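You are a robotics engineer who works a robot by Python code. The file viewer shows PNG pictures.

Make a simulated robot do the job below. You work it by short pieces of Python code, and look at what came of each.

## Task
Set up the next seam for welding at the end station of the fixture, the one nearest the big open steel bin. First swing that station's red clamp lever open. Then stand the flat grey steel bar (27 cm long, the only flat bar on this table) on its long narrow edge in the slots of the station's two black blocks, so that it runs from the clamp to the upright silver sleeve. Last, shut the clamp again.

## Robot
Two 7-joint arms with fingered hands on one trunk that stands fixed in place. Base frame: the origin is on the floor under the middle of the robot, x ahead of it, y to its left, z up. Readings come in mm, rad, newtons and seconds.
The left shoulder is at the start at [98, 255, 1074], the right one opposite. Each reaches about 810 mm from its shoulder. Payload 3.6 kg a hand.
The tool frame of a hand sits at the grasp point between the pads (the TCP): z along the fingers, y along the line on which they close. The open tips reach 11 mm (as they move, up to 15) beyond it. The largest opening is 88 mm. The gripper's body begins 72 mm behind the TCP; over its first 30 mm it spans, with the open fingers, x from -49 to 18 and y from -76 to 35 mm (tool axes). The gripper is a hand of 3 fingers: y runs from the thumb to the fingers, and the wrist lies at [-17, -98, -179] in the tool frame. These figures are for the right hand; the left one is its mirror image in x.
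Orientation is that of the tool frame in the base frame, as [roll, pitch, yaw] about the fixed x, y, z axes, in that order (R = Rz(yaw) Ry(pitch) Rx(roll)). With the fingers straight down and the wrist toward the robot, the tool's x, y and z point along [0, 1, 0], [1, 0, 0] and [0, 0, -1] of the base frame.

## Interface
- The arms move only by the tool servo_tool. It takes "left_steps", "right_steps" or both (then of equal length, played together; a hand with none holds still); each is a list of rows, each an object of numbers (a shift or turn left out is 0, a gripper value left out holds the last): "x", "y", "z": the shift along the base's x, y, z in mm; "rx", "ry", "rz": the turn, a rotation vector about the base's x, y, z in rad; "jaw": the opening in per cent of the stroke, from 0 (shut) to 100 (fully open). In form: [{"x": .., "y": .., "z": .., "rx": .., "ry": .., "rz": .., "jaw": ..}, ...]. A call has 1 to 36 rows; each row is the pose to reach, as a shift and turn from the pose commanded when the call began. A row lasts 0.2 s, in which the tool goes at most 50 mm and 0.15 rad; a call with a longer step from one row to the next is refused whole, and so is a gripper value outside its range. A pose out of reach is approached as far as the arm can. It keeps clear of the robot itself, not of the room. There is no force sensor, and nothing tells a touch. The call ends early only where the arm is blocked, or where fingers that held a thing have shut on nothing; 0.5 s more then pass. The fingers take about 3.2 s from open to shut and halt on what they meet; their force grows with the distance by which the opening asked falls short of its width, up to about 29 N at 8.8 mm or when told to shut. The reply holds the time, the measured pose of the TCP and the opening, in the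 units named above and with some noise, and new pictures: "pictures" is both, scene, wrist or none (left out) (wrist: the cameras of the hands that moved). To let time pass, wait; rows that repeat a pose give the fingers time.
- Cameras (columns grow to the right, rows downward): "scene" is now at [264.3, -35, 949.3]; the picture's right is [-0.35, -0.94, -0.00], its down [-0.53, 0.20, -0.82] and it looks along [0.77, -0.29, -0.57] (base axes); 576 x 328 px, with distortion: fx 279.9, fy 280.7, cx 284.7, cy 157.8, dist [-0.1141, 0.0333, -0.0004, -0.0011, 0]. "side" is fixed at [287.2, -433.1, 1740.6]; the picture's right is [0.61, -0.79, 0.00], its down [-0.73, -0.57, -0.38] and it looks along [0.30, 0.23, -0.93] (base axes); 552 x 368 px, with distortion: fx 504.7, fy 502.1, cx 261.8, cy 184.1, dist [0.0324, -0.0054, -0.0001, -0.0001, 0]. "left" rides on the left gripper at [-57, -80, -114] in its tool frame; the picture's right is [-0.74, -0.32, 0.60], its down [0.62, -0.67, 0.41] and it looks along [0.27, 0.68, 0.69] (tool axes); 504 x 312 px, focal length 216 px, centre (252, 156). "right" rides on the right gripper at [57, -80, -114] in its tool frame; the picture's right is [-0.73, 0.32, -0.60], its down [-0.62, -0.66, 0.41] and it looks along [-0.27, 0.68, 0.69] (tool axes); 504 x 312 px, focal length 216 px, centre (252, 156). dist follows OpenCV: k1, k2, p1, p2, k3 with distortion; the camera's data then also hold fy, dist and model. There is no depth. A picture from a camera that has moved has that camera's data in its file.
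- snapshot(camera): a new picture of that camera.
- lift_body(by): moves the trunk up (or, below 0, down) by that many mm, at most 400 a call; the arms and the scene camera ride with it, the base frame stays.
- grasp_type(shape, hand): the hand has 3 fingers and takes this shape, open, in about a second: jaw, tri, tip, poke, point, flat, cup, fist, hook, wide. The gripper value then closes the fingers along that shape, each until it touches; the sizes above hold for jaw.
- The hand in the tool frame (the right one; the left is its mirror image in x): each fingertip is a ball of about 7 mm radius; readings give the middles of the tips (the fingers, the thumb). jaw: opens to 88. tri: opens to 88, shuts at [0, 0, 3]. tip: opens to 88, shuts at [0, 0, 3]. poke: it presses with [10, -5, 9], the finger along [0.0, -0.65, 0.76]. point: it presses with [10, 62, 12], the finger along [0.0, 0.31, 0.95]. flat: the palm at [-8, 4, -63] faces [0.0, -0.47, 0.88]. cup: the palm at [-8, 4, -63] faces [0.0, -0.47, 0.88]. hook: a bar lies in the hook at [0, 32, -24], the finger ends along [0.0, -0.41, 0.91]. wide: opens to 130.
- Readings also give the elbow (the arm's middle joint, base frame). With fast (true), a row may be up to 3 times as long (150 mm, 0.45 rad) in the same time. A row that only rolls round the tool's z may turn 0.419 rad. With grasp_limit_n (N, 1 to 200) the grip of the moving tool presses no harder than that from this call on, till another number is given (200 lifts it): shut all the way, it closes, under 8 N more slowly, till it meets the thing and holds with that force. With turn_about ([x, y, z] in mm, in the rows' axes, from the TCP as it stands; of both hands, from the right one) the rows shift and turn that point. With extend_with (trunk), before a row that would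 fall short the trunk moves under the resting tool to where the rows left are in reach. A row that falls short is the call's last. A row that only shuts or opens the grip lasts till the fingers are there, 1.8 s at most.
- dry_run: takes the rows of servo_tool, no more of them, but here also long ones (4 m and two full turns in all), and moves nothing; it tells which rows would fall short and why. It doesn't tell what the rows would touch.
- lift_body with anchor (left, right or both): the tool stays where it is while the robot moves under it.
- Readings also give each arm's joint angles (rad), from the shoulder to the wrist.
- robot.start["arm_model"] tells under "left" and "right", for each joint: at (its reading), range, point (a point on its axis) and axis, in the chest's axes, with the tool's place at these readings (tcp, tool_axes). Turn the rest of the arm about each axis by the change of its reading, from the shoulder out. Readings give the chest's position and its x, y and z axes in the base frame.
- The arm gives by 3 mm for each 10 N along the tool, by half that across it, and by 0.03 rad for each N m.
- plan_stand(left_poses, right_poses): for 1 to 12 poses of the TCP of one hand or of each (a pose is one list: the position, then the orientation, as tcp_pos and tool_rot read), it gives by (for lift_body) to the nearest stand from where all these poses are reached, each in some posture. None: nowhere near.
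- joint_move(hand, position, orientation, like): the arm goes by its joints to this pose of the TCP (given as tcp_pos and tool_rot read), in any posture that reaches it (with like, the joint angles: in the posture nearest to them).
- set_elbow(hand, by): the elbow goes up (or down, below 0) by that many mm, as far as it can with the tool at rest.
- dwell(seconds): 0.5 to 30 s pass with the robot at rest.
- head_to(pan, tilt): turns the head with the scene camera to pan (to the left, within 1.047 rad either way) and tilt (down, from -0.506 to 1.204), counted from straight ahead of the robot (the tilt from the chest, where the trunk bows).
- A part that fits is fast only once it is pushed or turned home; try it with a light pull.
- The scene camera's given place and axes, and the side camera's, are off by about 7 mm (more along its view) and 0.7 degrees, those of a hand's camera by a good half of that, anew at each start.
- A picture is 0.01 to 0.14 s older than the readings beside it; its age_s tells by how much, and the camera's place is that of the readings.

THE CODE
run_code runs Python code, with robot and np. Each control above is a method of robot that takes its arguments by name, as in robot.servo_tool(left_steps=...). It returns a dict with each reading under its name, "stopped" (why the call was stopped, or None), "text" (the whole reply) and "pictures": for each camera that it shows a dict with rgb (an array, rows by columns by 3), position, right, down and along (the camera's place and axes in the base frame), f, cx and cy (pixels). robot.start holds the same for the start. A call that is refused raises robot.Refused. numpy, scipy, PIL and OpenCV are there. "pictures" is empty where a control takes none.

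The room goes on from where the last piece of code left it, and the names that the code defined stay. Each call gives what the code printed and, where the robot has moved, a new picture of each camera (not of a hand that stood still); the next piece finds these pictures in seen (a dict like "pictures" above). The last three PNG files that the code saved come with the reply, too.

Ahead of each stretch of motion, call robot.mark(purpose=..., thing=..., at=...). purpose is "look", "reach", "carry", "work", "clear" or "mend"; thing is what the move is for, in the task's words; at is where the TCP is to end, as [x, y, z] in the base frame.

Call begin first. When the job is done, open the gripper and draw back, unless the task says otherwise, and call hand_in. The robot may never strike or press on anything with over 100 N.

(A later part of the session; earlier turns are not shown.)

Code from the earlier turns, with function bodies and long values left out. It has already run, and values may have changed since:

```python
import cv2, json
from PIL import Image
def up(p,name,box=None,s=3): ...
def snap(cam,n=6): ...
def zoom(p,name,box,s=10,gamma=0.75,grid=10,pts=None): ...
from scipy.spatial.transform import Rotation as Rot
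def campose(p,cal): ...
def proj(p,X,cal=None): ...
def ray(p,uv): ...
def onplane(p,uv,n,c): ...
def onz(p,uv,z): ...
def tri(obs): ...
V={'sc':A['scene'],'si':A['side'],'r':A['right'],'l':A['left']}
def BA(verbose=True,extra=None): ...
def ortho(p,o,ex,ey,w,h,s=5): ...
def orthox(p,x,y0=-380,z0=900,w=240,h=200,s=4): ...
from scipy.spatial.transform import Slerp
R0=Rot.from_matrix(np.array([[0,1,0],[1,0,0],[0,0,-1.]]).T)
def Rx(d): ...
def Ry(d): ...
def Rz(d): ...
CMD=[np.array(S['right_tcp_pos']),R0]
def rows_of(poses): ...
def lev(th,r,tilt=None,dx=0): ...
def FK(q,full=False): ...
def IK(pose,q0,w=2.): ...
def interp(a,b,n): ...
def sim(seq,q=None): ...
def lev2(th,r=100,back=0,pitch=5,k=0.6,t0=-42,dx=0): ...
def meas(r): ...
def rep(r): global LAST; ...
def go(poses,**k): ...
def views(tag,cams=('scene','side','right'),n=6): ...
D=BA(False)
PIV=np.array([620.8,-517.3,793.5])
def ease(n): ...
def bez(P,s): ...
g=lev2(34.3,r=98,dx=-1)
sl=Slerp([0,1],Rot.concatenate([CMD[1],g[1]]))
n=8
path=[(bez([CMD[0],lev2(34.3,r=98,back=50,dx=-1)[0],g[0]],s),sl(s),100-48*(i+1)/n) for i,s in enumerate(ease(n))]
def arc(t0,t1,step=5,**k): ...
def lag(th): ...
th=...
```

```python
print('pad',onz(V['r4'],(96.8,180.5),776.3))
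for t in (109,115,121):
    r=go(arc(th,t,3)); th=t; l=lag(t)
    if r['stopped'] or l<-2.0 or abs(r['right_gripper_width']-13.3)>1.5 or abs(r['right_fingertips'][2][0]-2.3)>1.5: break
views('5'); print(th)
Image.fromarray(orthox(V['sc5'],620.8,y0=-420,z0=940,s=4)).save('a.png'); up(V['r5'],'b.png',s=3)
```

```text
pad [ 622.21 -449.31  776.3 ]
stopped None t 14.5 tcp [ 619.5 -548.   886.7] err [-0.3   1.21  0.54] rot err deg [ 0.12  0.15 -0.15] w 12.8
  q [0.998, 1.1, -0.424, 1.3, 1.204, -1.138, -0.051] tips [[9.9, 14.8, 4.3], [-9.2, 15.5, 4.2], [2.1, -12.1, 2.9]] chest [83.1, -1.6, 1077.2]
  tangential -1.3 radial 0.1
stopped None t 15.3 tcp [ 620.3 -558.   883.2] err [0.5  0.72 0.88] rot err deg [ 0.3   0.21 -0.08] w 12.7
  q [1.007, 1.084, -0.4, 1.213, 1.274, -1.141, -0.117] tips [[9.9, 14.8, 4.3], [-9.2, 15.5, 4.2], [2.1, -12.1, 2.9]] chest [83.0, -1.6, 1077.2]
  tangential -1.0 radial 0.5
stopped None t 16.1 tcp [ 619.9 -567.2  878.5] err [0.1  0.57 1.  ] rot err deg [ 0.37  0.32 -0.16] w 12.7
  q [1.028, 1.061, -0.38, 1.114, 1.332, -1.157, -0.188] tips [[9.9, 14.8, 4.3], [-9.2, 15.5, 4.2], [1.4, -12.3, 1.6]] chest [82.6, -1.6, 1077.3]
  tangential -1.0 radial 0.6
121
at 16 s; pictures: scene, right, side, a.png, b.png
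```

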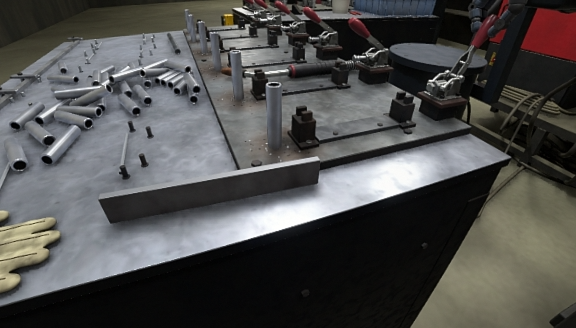

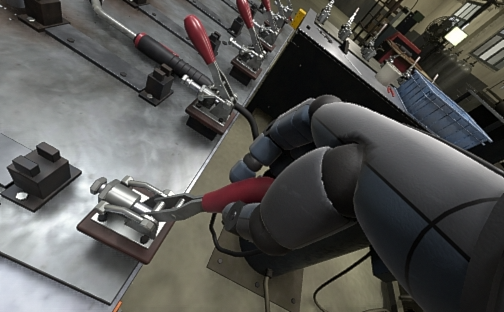

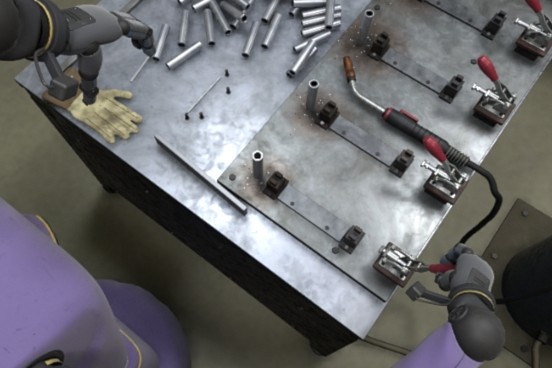

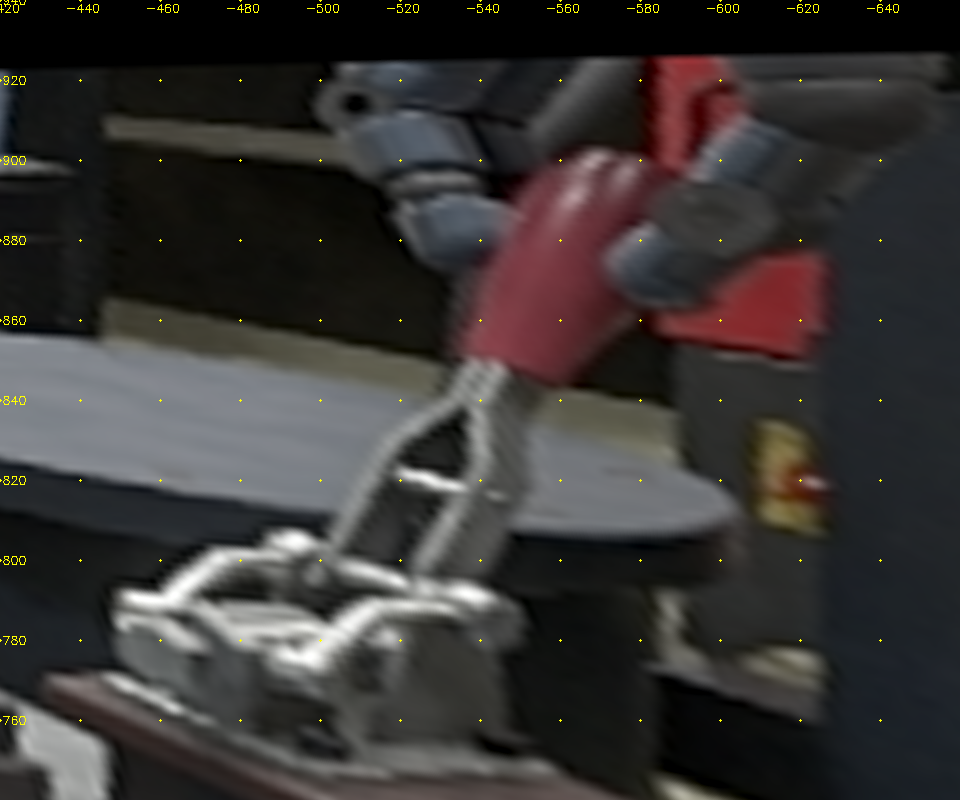

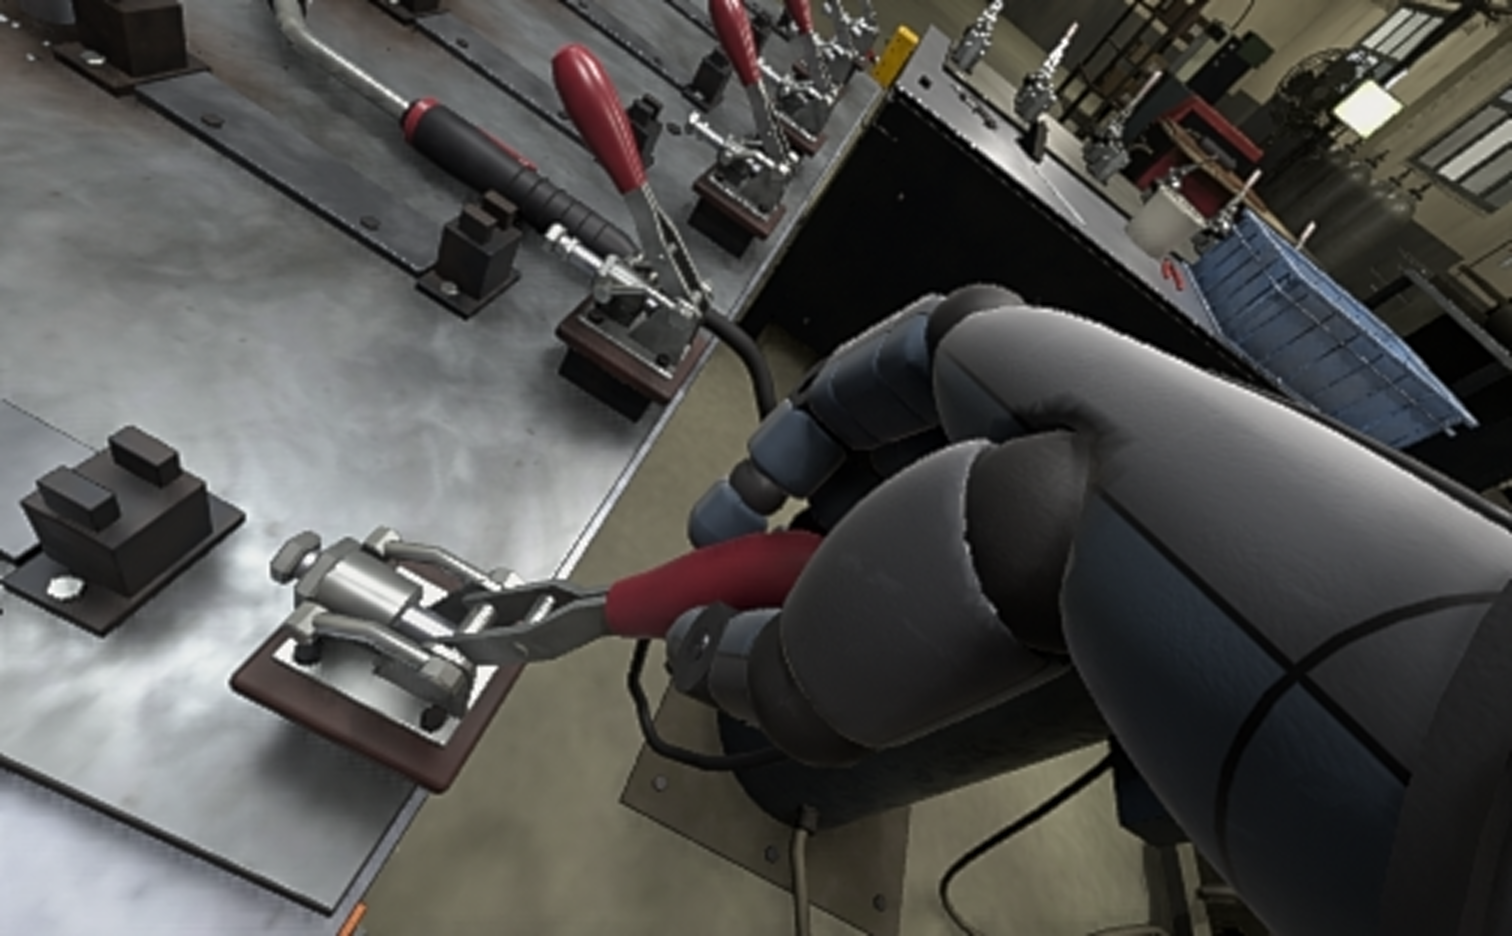

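```python
print('pad',onz(V['r5'],(96,183.5),776.3))
robot.mark(purpose='work',thing='red clamp lever',at=lev2(133,r=98,dx=-1)[0].tolist())
for t in (127,133):
    r=go(arc(th,t,3)); th=t; l=lag(t)
    if r['stopped'] or l<-2.0 or abs(r['right_gripper_width']-12.8)>1.5 or abs(r['right_fingertips'][2][0]-2)>1.7: break
views('6'); print(th)
Image.fromarray(orthox(V['sc6'],620.8,y0=-420,z0=940,s=4)).save('a.png'); up(V['r6'],'b.png',s=3)
```

```text
pad [ 623.11 -456.59  776.3 ]
stopped None t 17.0 tcp [ 620.1 -574.4  872.5] err [0.3  1.88 0.73] rot err deg [ 0.15 -0.07 -0.01] w 11.9
  q [1.044, 1.038, -0.358, 1.018, 1.382, -1.166, -0.262] tips [[9.5, 14.2, 3.5], [-9.8, 14.4, 2.7], [-3.4, -13.1, 2.2]] chest [83.0, -1.7, 1077.2]
  tangential -1.9 radial -0.5
127
at 17 s; pictures: scene, right, side, a.png, b.png
```

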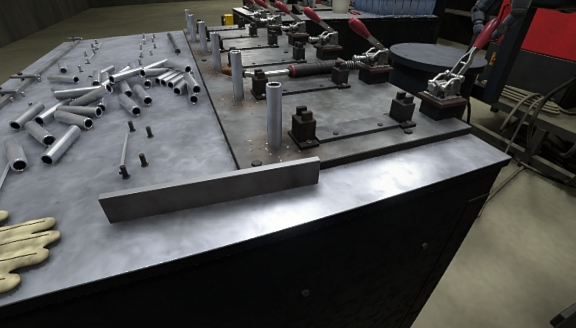

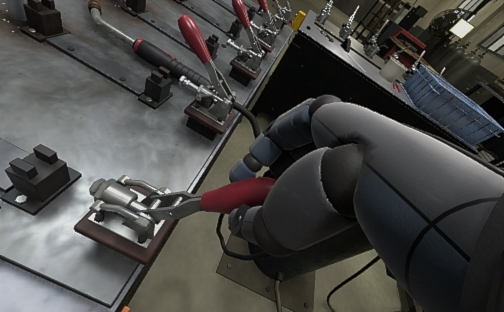

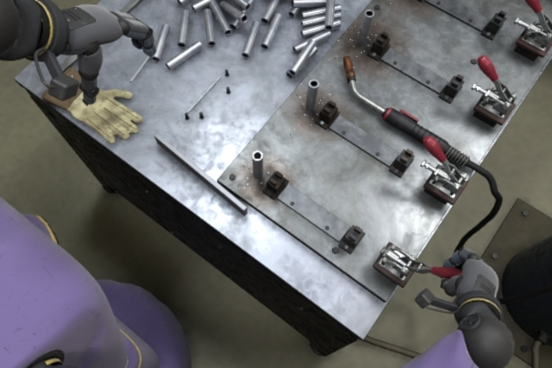

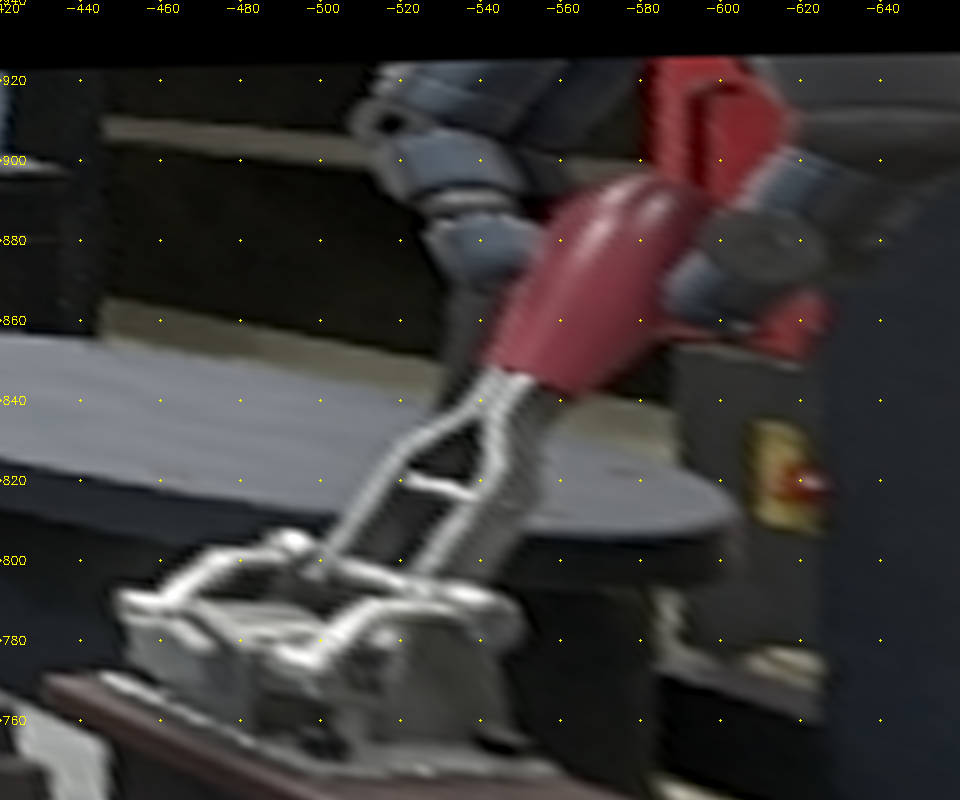

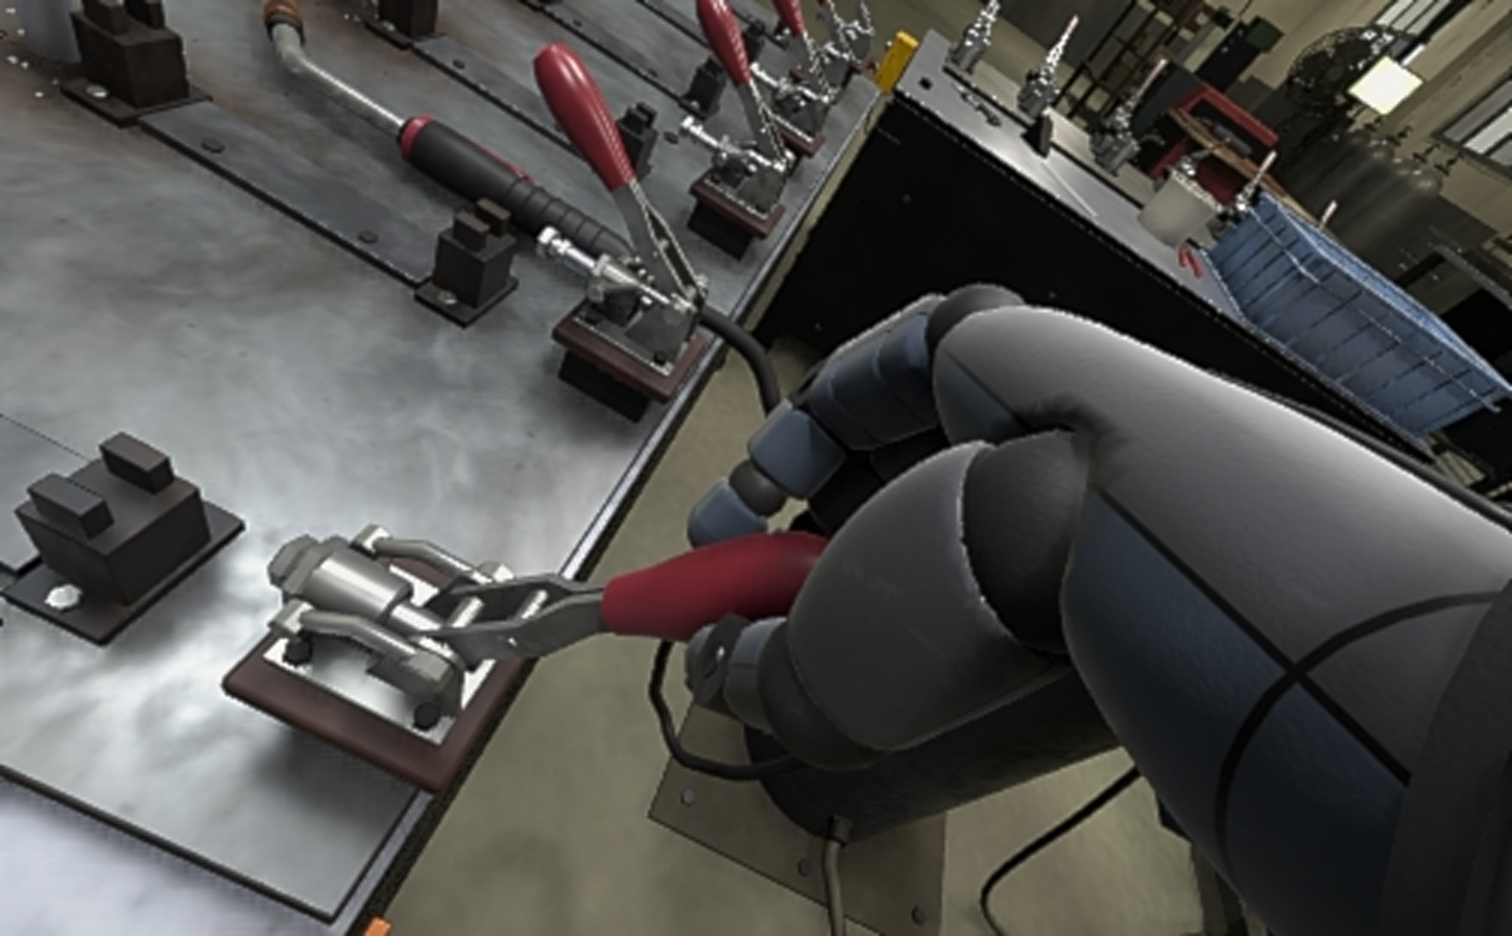

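```python
r=go(arc(th,131,2)); th=131; lag(th)
views('7')
Image.fromarray(orthox(V['sc7'],620.8,y0=-420,z0=940,s=4)).save('a.png'); up(V['r7'],'b.png',s=3)
```

```text
stopped None t 17.9 tcp [ 620.4 -580.1  867.4] err [ 0.6   1.49 -0.06] rot err deg [ 0.33 -0.29  0.04] w 12.2
  q [1.068, 1.016, -0.344, 0.934, 1.417, -1.183, -0.321] tips [[9.5, 14.2, 3.5], [-9.8, 14.4, 2.7], [-3.1, -12.5, 1.4]] chest [82.9, -1.7, 1077.2]
  tangential -1.1 radial -1.0
at 18 s; pictures: scene, right, side, a.png, b.png
```

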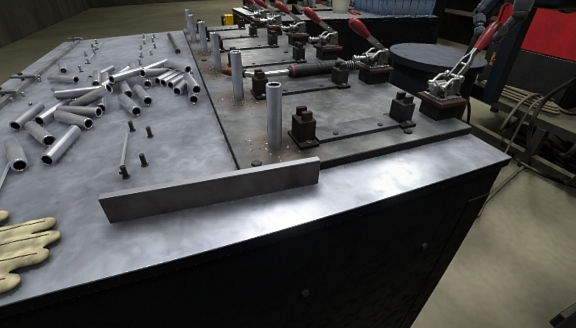

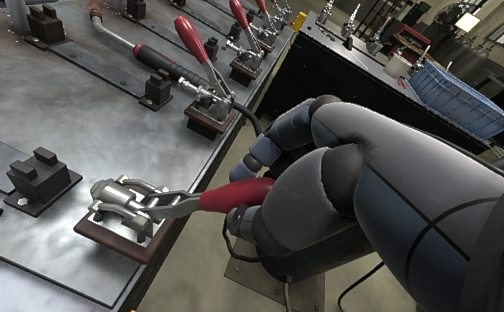

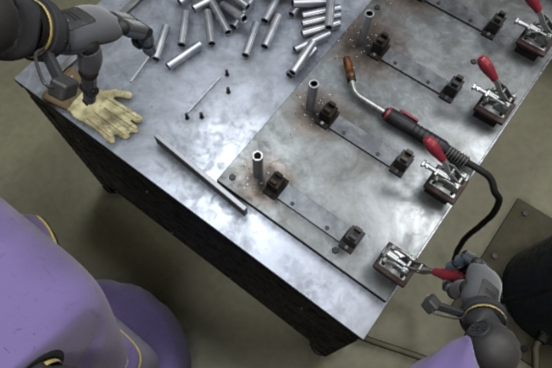

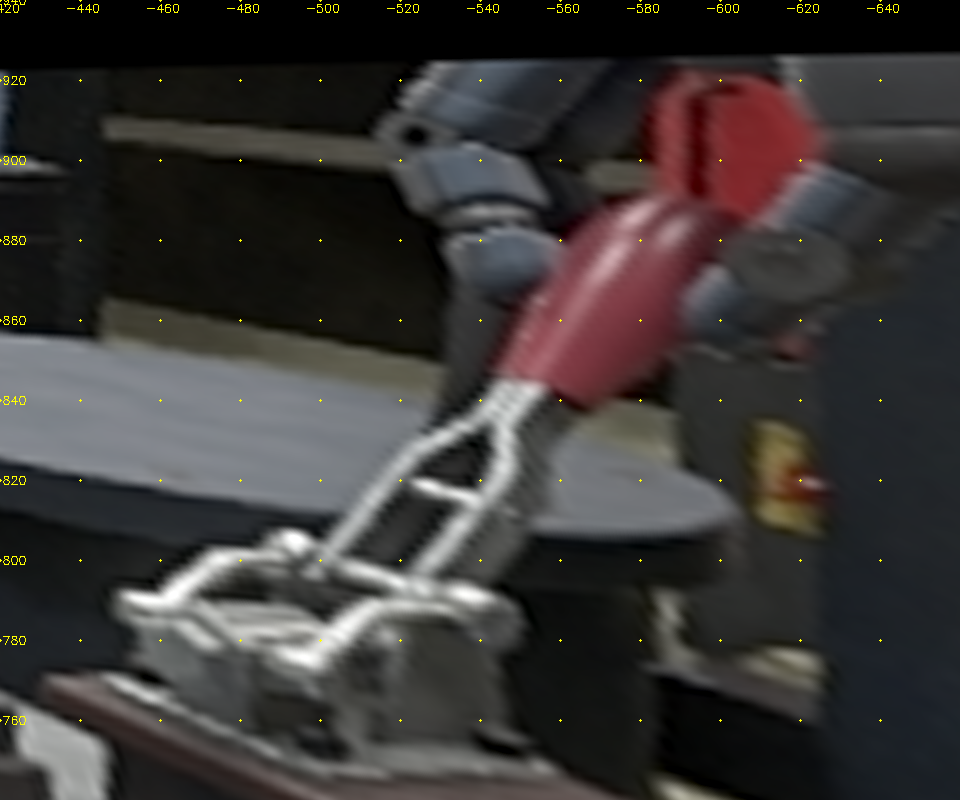

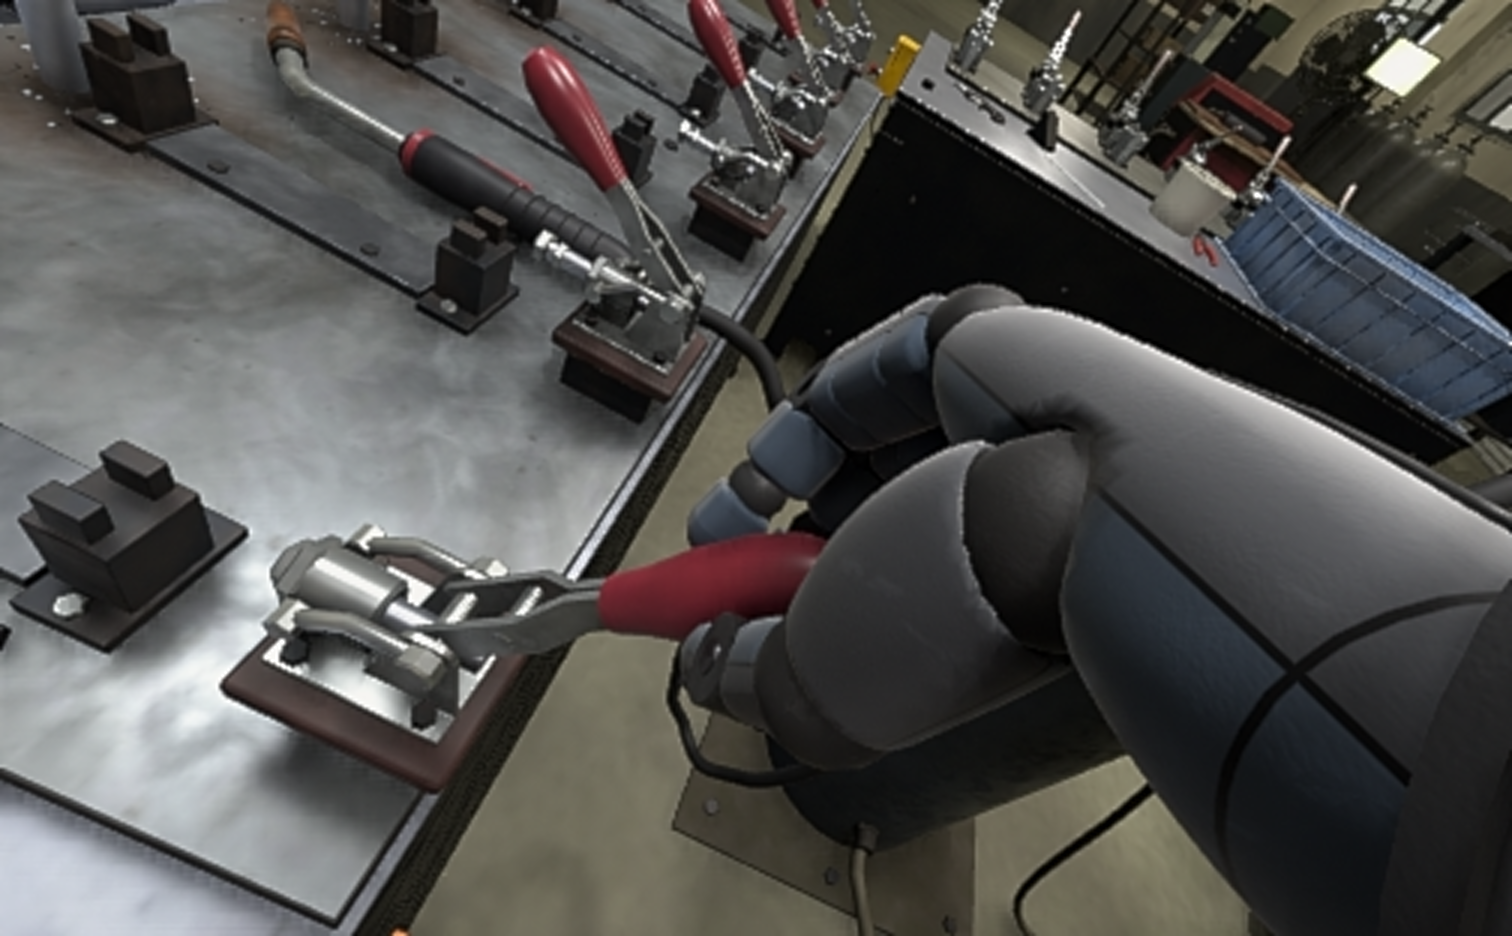

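```python
def levang(p):
    ths=np.arange(15,185,.25); out=[]
    for r in np.arange(64,80,2.):
        X=PIV+np.stack([0*ths,r*np.cos(np.radians(ths)),r*np.sin(np.radians(ths))],1)
        q=proj(p,X).astype(np.float32)
        c=cv2.remap(p['rgb'].astype(np.float32),q[None,:,0],q[None,:,1],cv2.INTER_LINEAR)[0]
        m=(c[:,0]-c[:,1])/(c[:,0]+c[:,1]+5)>0.15
        if m.any(): out.append((ths[m].min()+ths[m].max())/2)
    return np.median(out)
print([round(levang(V['sc'+k]),1) for k in['','2','3','4','5','6','7']])
robot.mark(purpose='work',thing='red clamp lever',at=lev2(143,r=98,dx=-1)[0].tolist())
a0=levang(V['sc7'])
for t in (137,143):
    r=go(arc(th,t,3)); d=t-th; th=t; l=lag(t); views('8',('scene',),3); a=levang(V['sc8']); print('lever',a)
    if r['stopped'] or a-a0<d-1.5: break
    a0=a
views('8'); print(th)
Image.fromarray(orthox(V['sc8'],620.8,y0=-420,z0=940,s=4)).save('a.png'); up(V['r8'],'b.png',s=3)
```

```text
[np.float64(35.6), np.float64(32.2), np.float64(80.1), np.float64(99.5), np.float64(119.6), np.float64(123.5), np.float64(126.4)]
stopped None t 18.8 tcp [ 622.4 -584.3  866.7] err [2.6  4.67 6.36] rot err deg [ 0.34 -0.56  0.45] w 12.9
  q [1.121, 0.981, -0.332, 0.808, 1.45, -1.215, -0.398] tips [[9.5, 14.2, 3.5], [-10.9, 12.6, 2.3], [-0.1, -14.0, 2.2]] chest [81.4, 0.6, 1077.4]
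  tangential -7.8 radial 0.9
lever 126.625
137
at 19 s; pictures: scene, right, side, a.png, b.png
```

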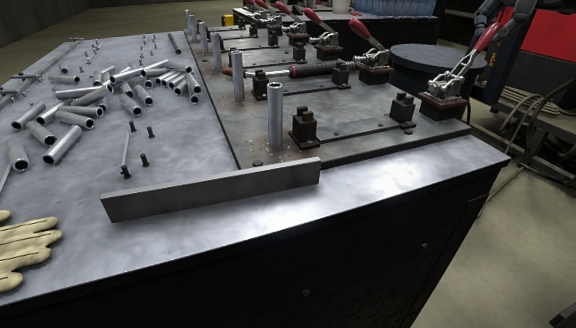

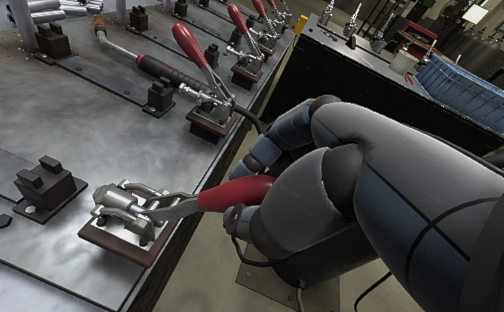

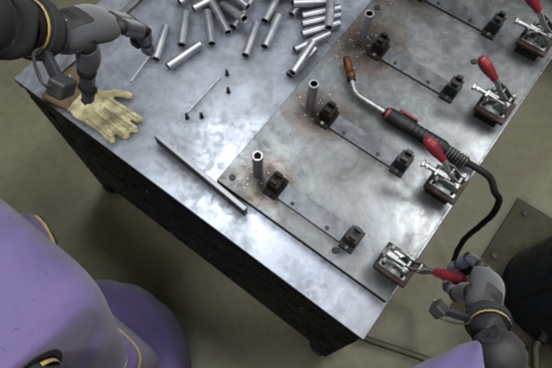

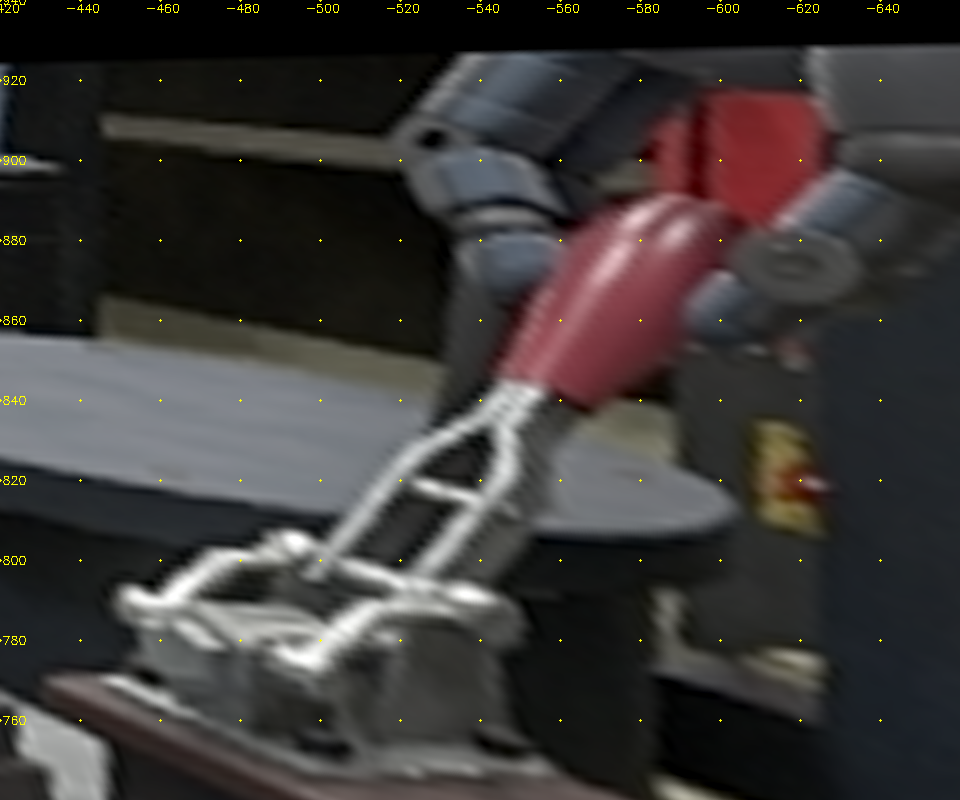

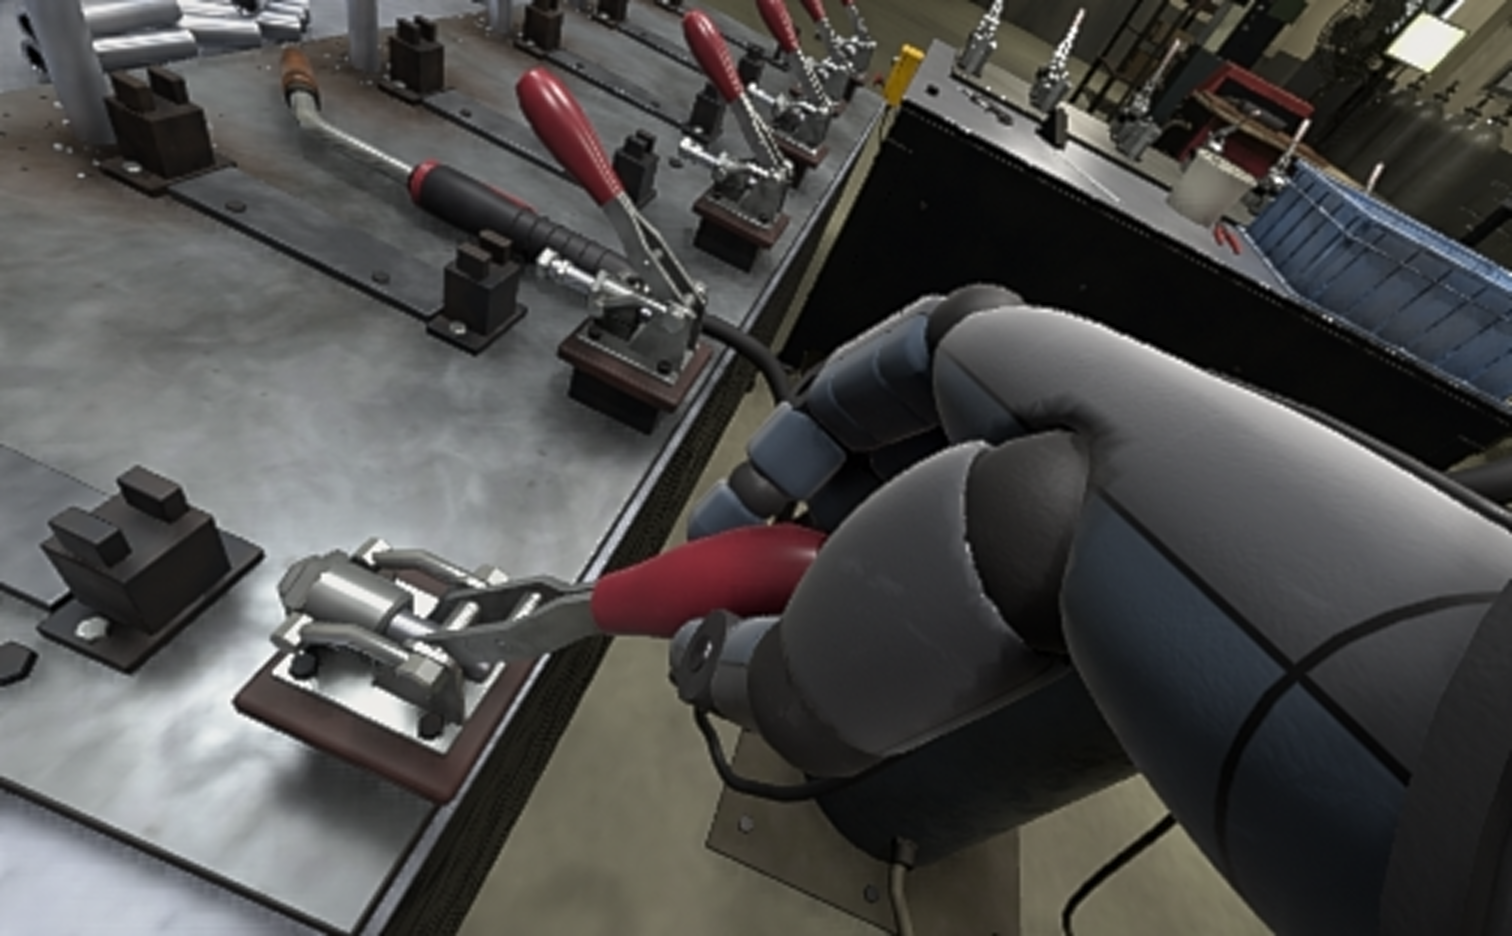

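```python
def curve(ctrl,R1,n,jaw=None):
    ss=np.linspace(0,1,400); P=np.array([bez([CMD[0]]+list(ctrl),s) for s in ss]); L=np.r_[0,np.cumsum(np.linalg.norm(np.diff(P,axis=0),axis=1))]
    sl=Slerp([0,1],Rot.concatenate([CMD[1],R1])); out=[]
    for i,e in enumerate(ease(n)):
        out.append((np.array([np.interp(e*L[-1],L,P[:,k]) for k in range(3)]),sl(min(e,1)),jaw))
    return out
a=lev2(129.5,r=98,dx=-1)
robot.mark(purpose='clear',thing='red clamp lever',at=a[0].tolist())
go([lev2(133,r=98,dx=-1),a,(a[0],a[1],52)])
RB=Rz(-3.8)*R0; BC=np.array([545.1,-54.6,729.])
path=curve([[615,-615,1010],[560,-400,930],[540,-54.6,940],BC+[0,0,55]],RB,24,52)
for p in path[:9]: print(p[0])
print(robot.dry_run(right_steps=rows_of(path))['text'])
```

```text
stopped None t 20.7 tcp [ 620.3 -579.8  870. ] err [ 0.5  -0.16  0.88] rot err deg [0.08 0.04 0.14] w 45.3
  q [1.063, 1.023, -0.347, 0.96, 1.4, -1.182, -0.305] tips [[10.1, 29.2, 2.8], [-10.0, 30.3, 3.1], [-0.2, -30.6, 2.3]] chest [82.3, -1.7, 1077.5]
[ 619.68 -580.4   872.32]
[ 619.19 -582.13  881.64]
[ 617.85 -582.94  896.67]
[ 614.66 -578.11  915.88]
[ 609.06 -561.66  933.05]
[ 602.45 -535.77  943.13]
[ 595.78 -504.78  947.73]
[ 589.28 -470.54  948.81]
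[ 583.02 -433.96  947.45]
every row is in reach
right fingertips at the last pose, as now bent (base frame): [[576.0, -47.0, 781.0], [574.0, -67.0, 781.0], [514.0, -53.0, 782.0]]
at 21 s; pictures: scene, right, side
```

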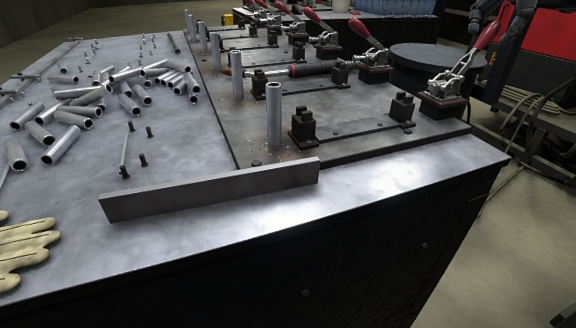

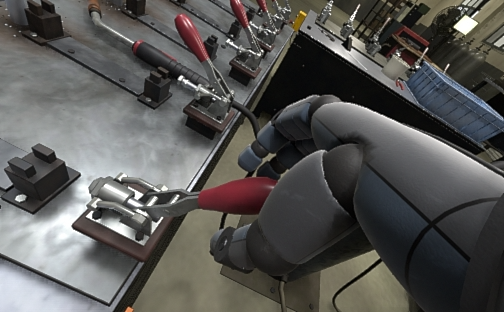

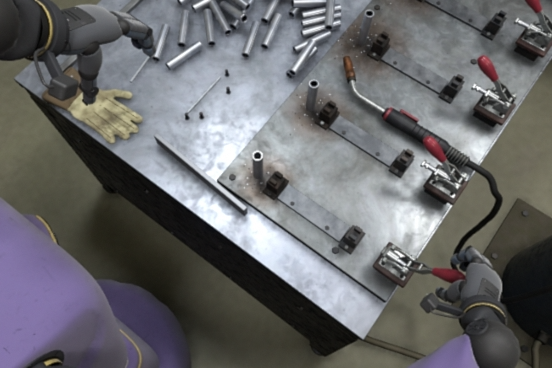

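```python
robot.mark(purpose='reach',thing='flat grey steel bar',at=BC.tolist())
go(path)
views('9',('scene','side','right','left')); print(levang(V['sc9']))
pts=[proj(V['r9'],D[n]) for n in['sl1','hex1','scr1','a','b','c','d','f','barRtn','barRtf','barRbn','sb1','sb2','scr2','hex2','sl2','s1','s2','s3','s4']]
zoom(V['r9'],'a.png',(0,0,504,312),s=3,grid=50,pts=pts)
```

```text
stopped None t 25.8 tcp [543.7 -52.7 784.3] err [-1.4  1.9  0.3] rot err deg [0.12 0.14 0.03] w 44.9
  q [1.101, 0.314, -1.14, 1.854, 0.34, -1.702, 1.222] tips [[10.1, 29.2, 2.8], [-10.0, 30.3, 3.1], [-0.2, -30.6, 2.3]] chest [83.3, 0.6, 1076.8]
numpy/_core/fromnumeric.py:3860: RuntimeWarning: Mean of empty slice.
  return _methods._mean(a, axis=axis, dtype=dtype,
numpy/_core/_methods.py:144: RuntimeWarning: invalid value encountered in scalar divide
  ret = ret.dtype.type(ret / rcount)
nan
at 26 s; pictures: scene, right, side, a.png
```

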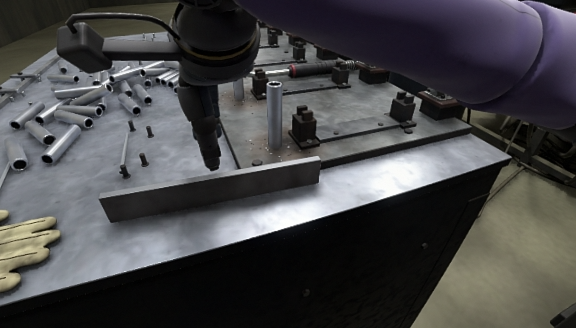

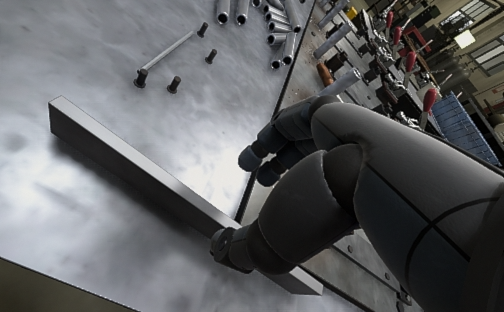

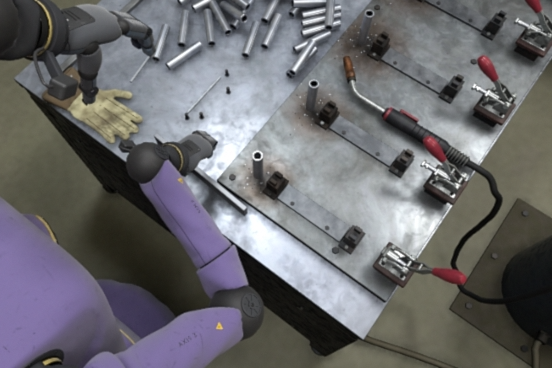

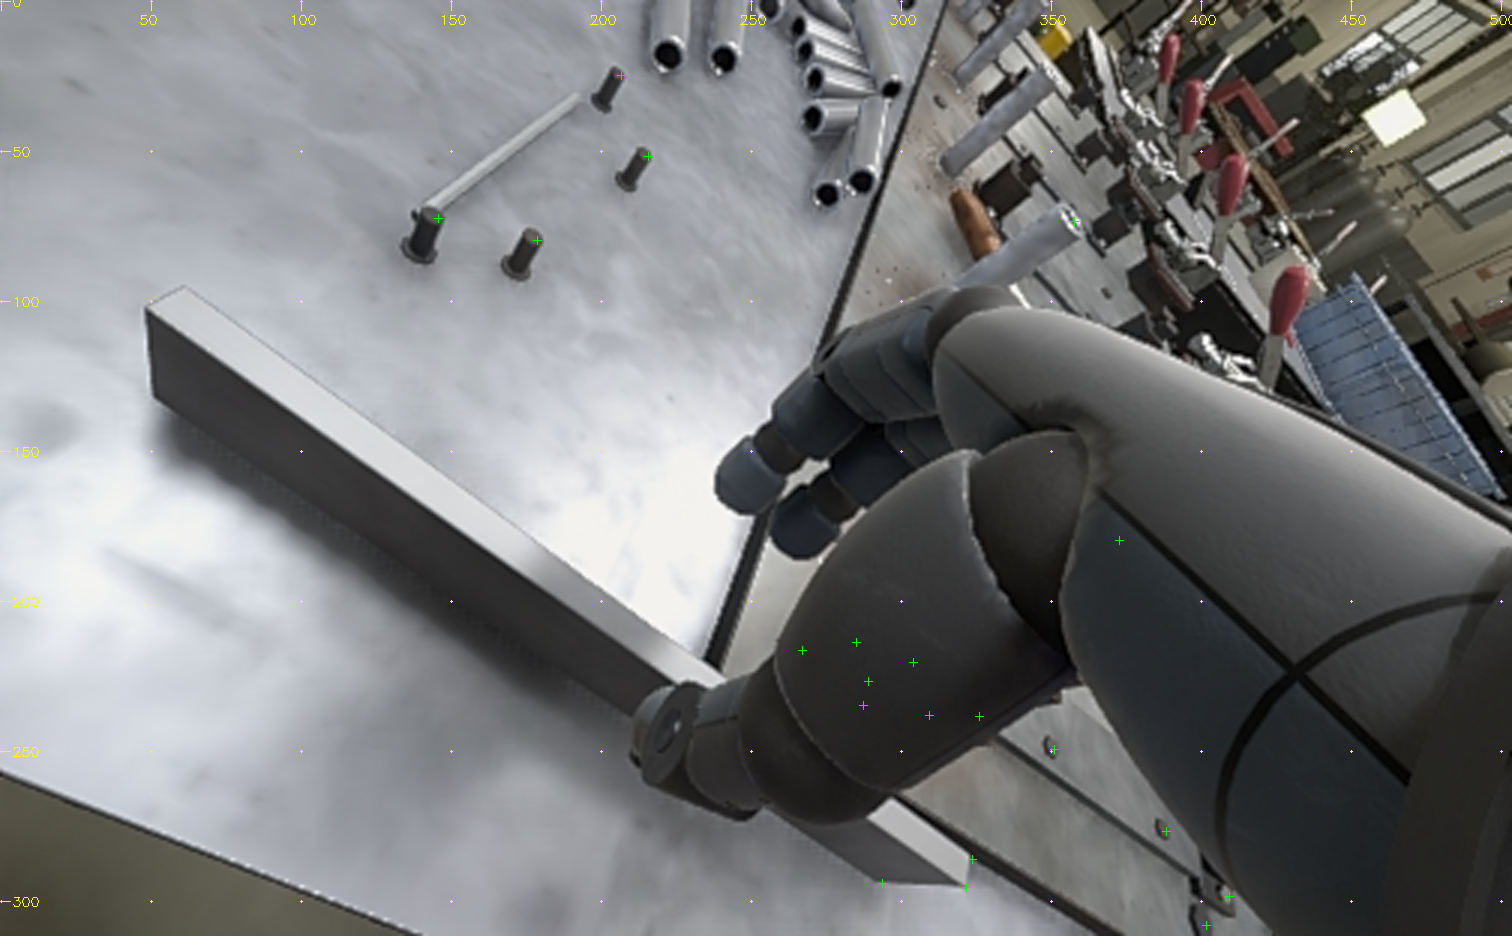

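```python
zoom(V['r9'],'a.png',(40,15,230,140),s=7)
zoom(V['r9'],'b.png',(280,235,420,312),s=9)
zoom(V['r2'],'c.png',(0,60,160,195),s=8)
```

```text
at 26 s; pictures: a.png, b.png, c.png
```

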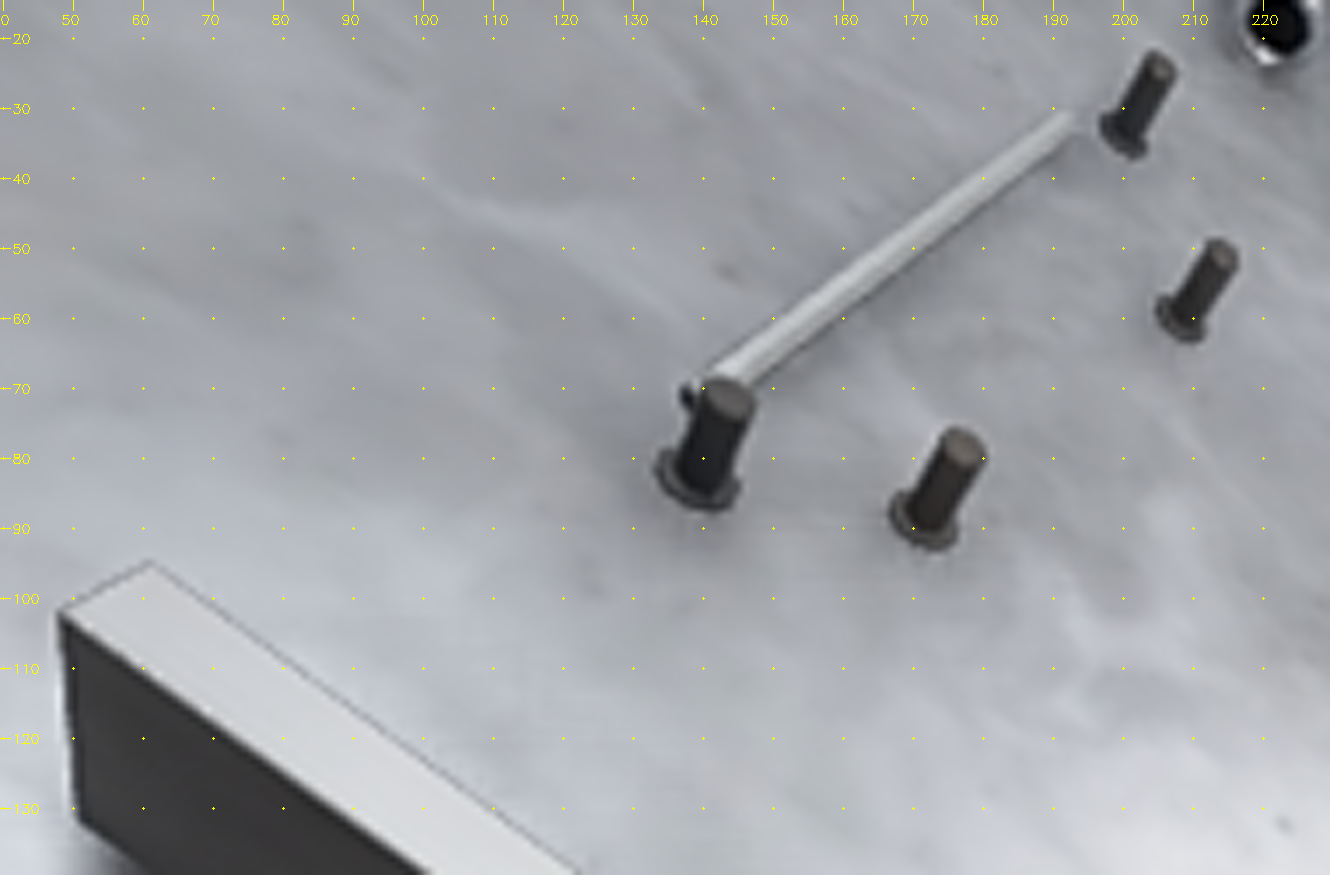

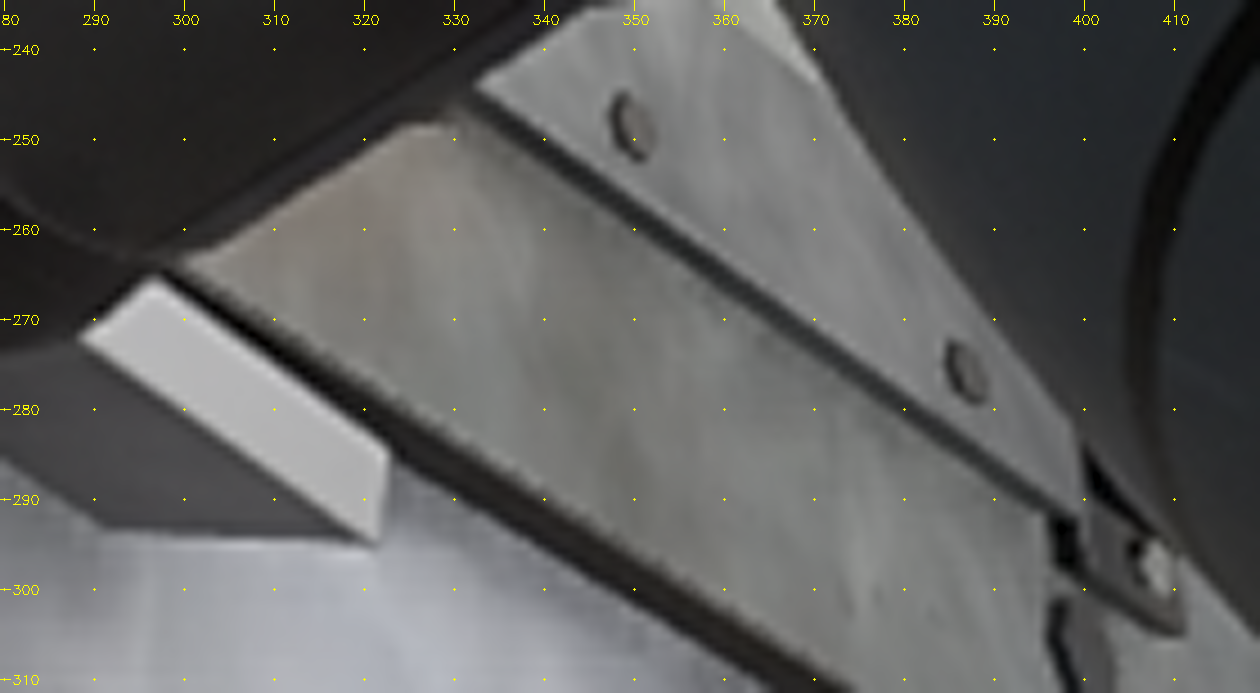

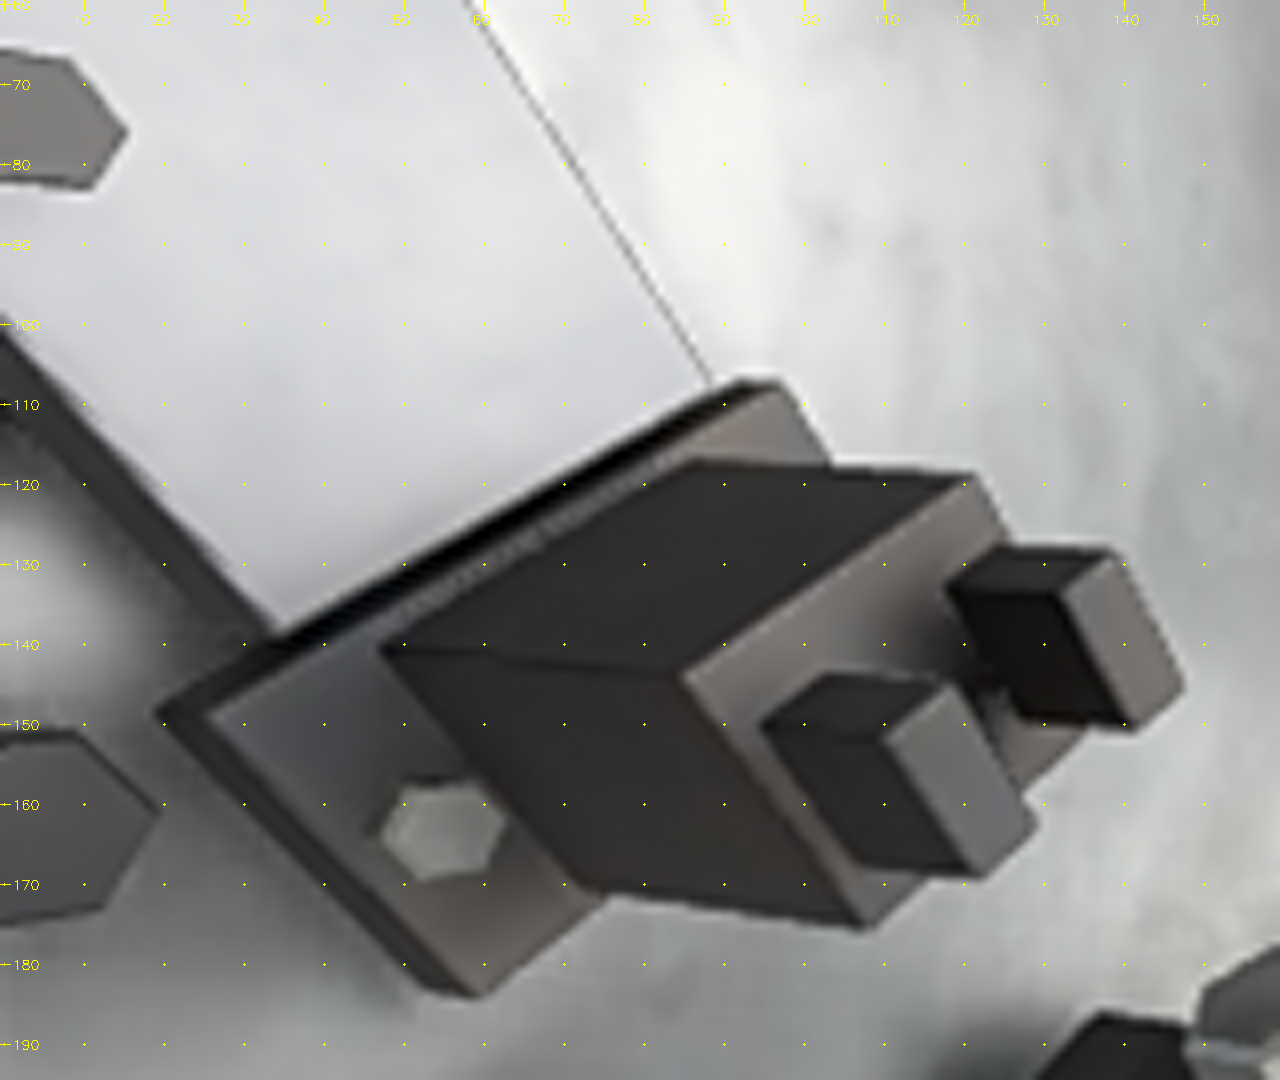

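```python
zoom(V['r3'],'a.png',(0,120,100,200),s=10)
zoom(V['r4'],'b.png',(0,125,100,210),s=10)
zoom(V['r5'],'c.png',(0,135,100,215),s=10)
```

```text
at 26 s; pictures: a.png, b.png, c.png
```

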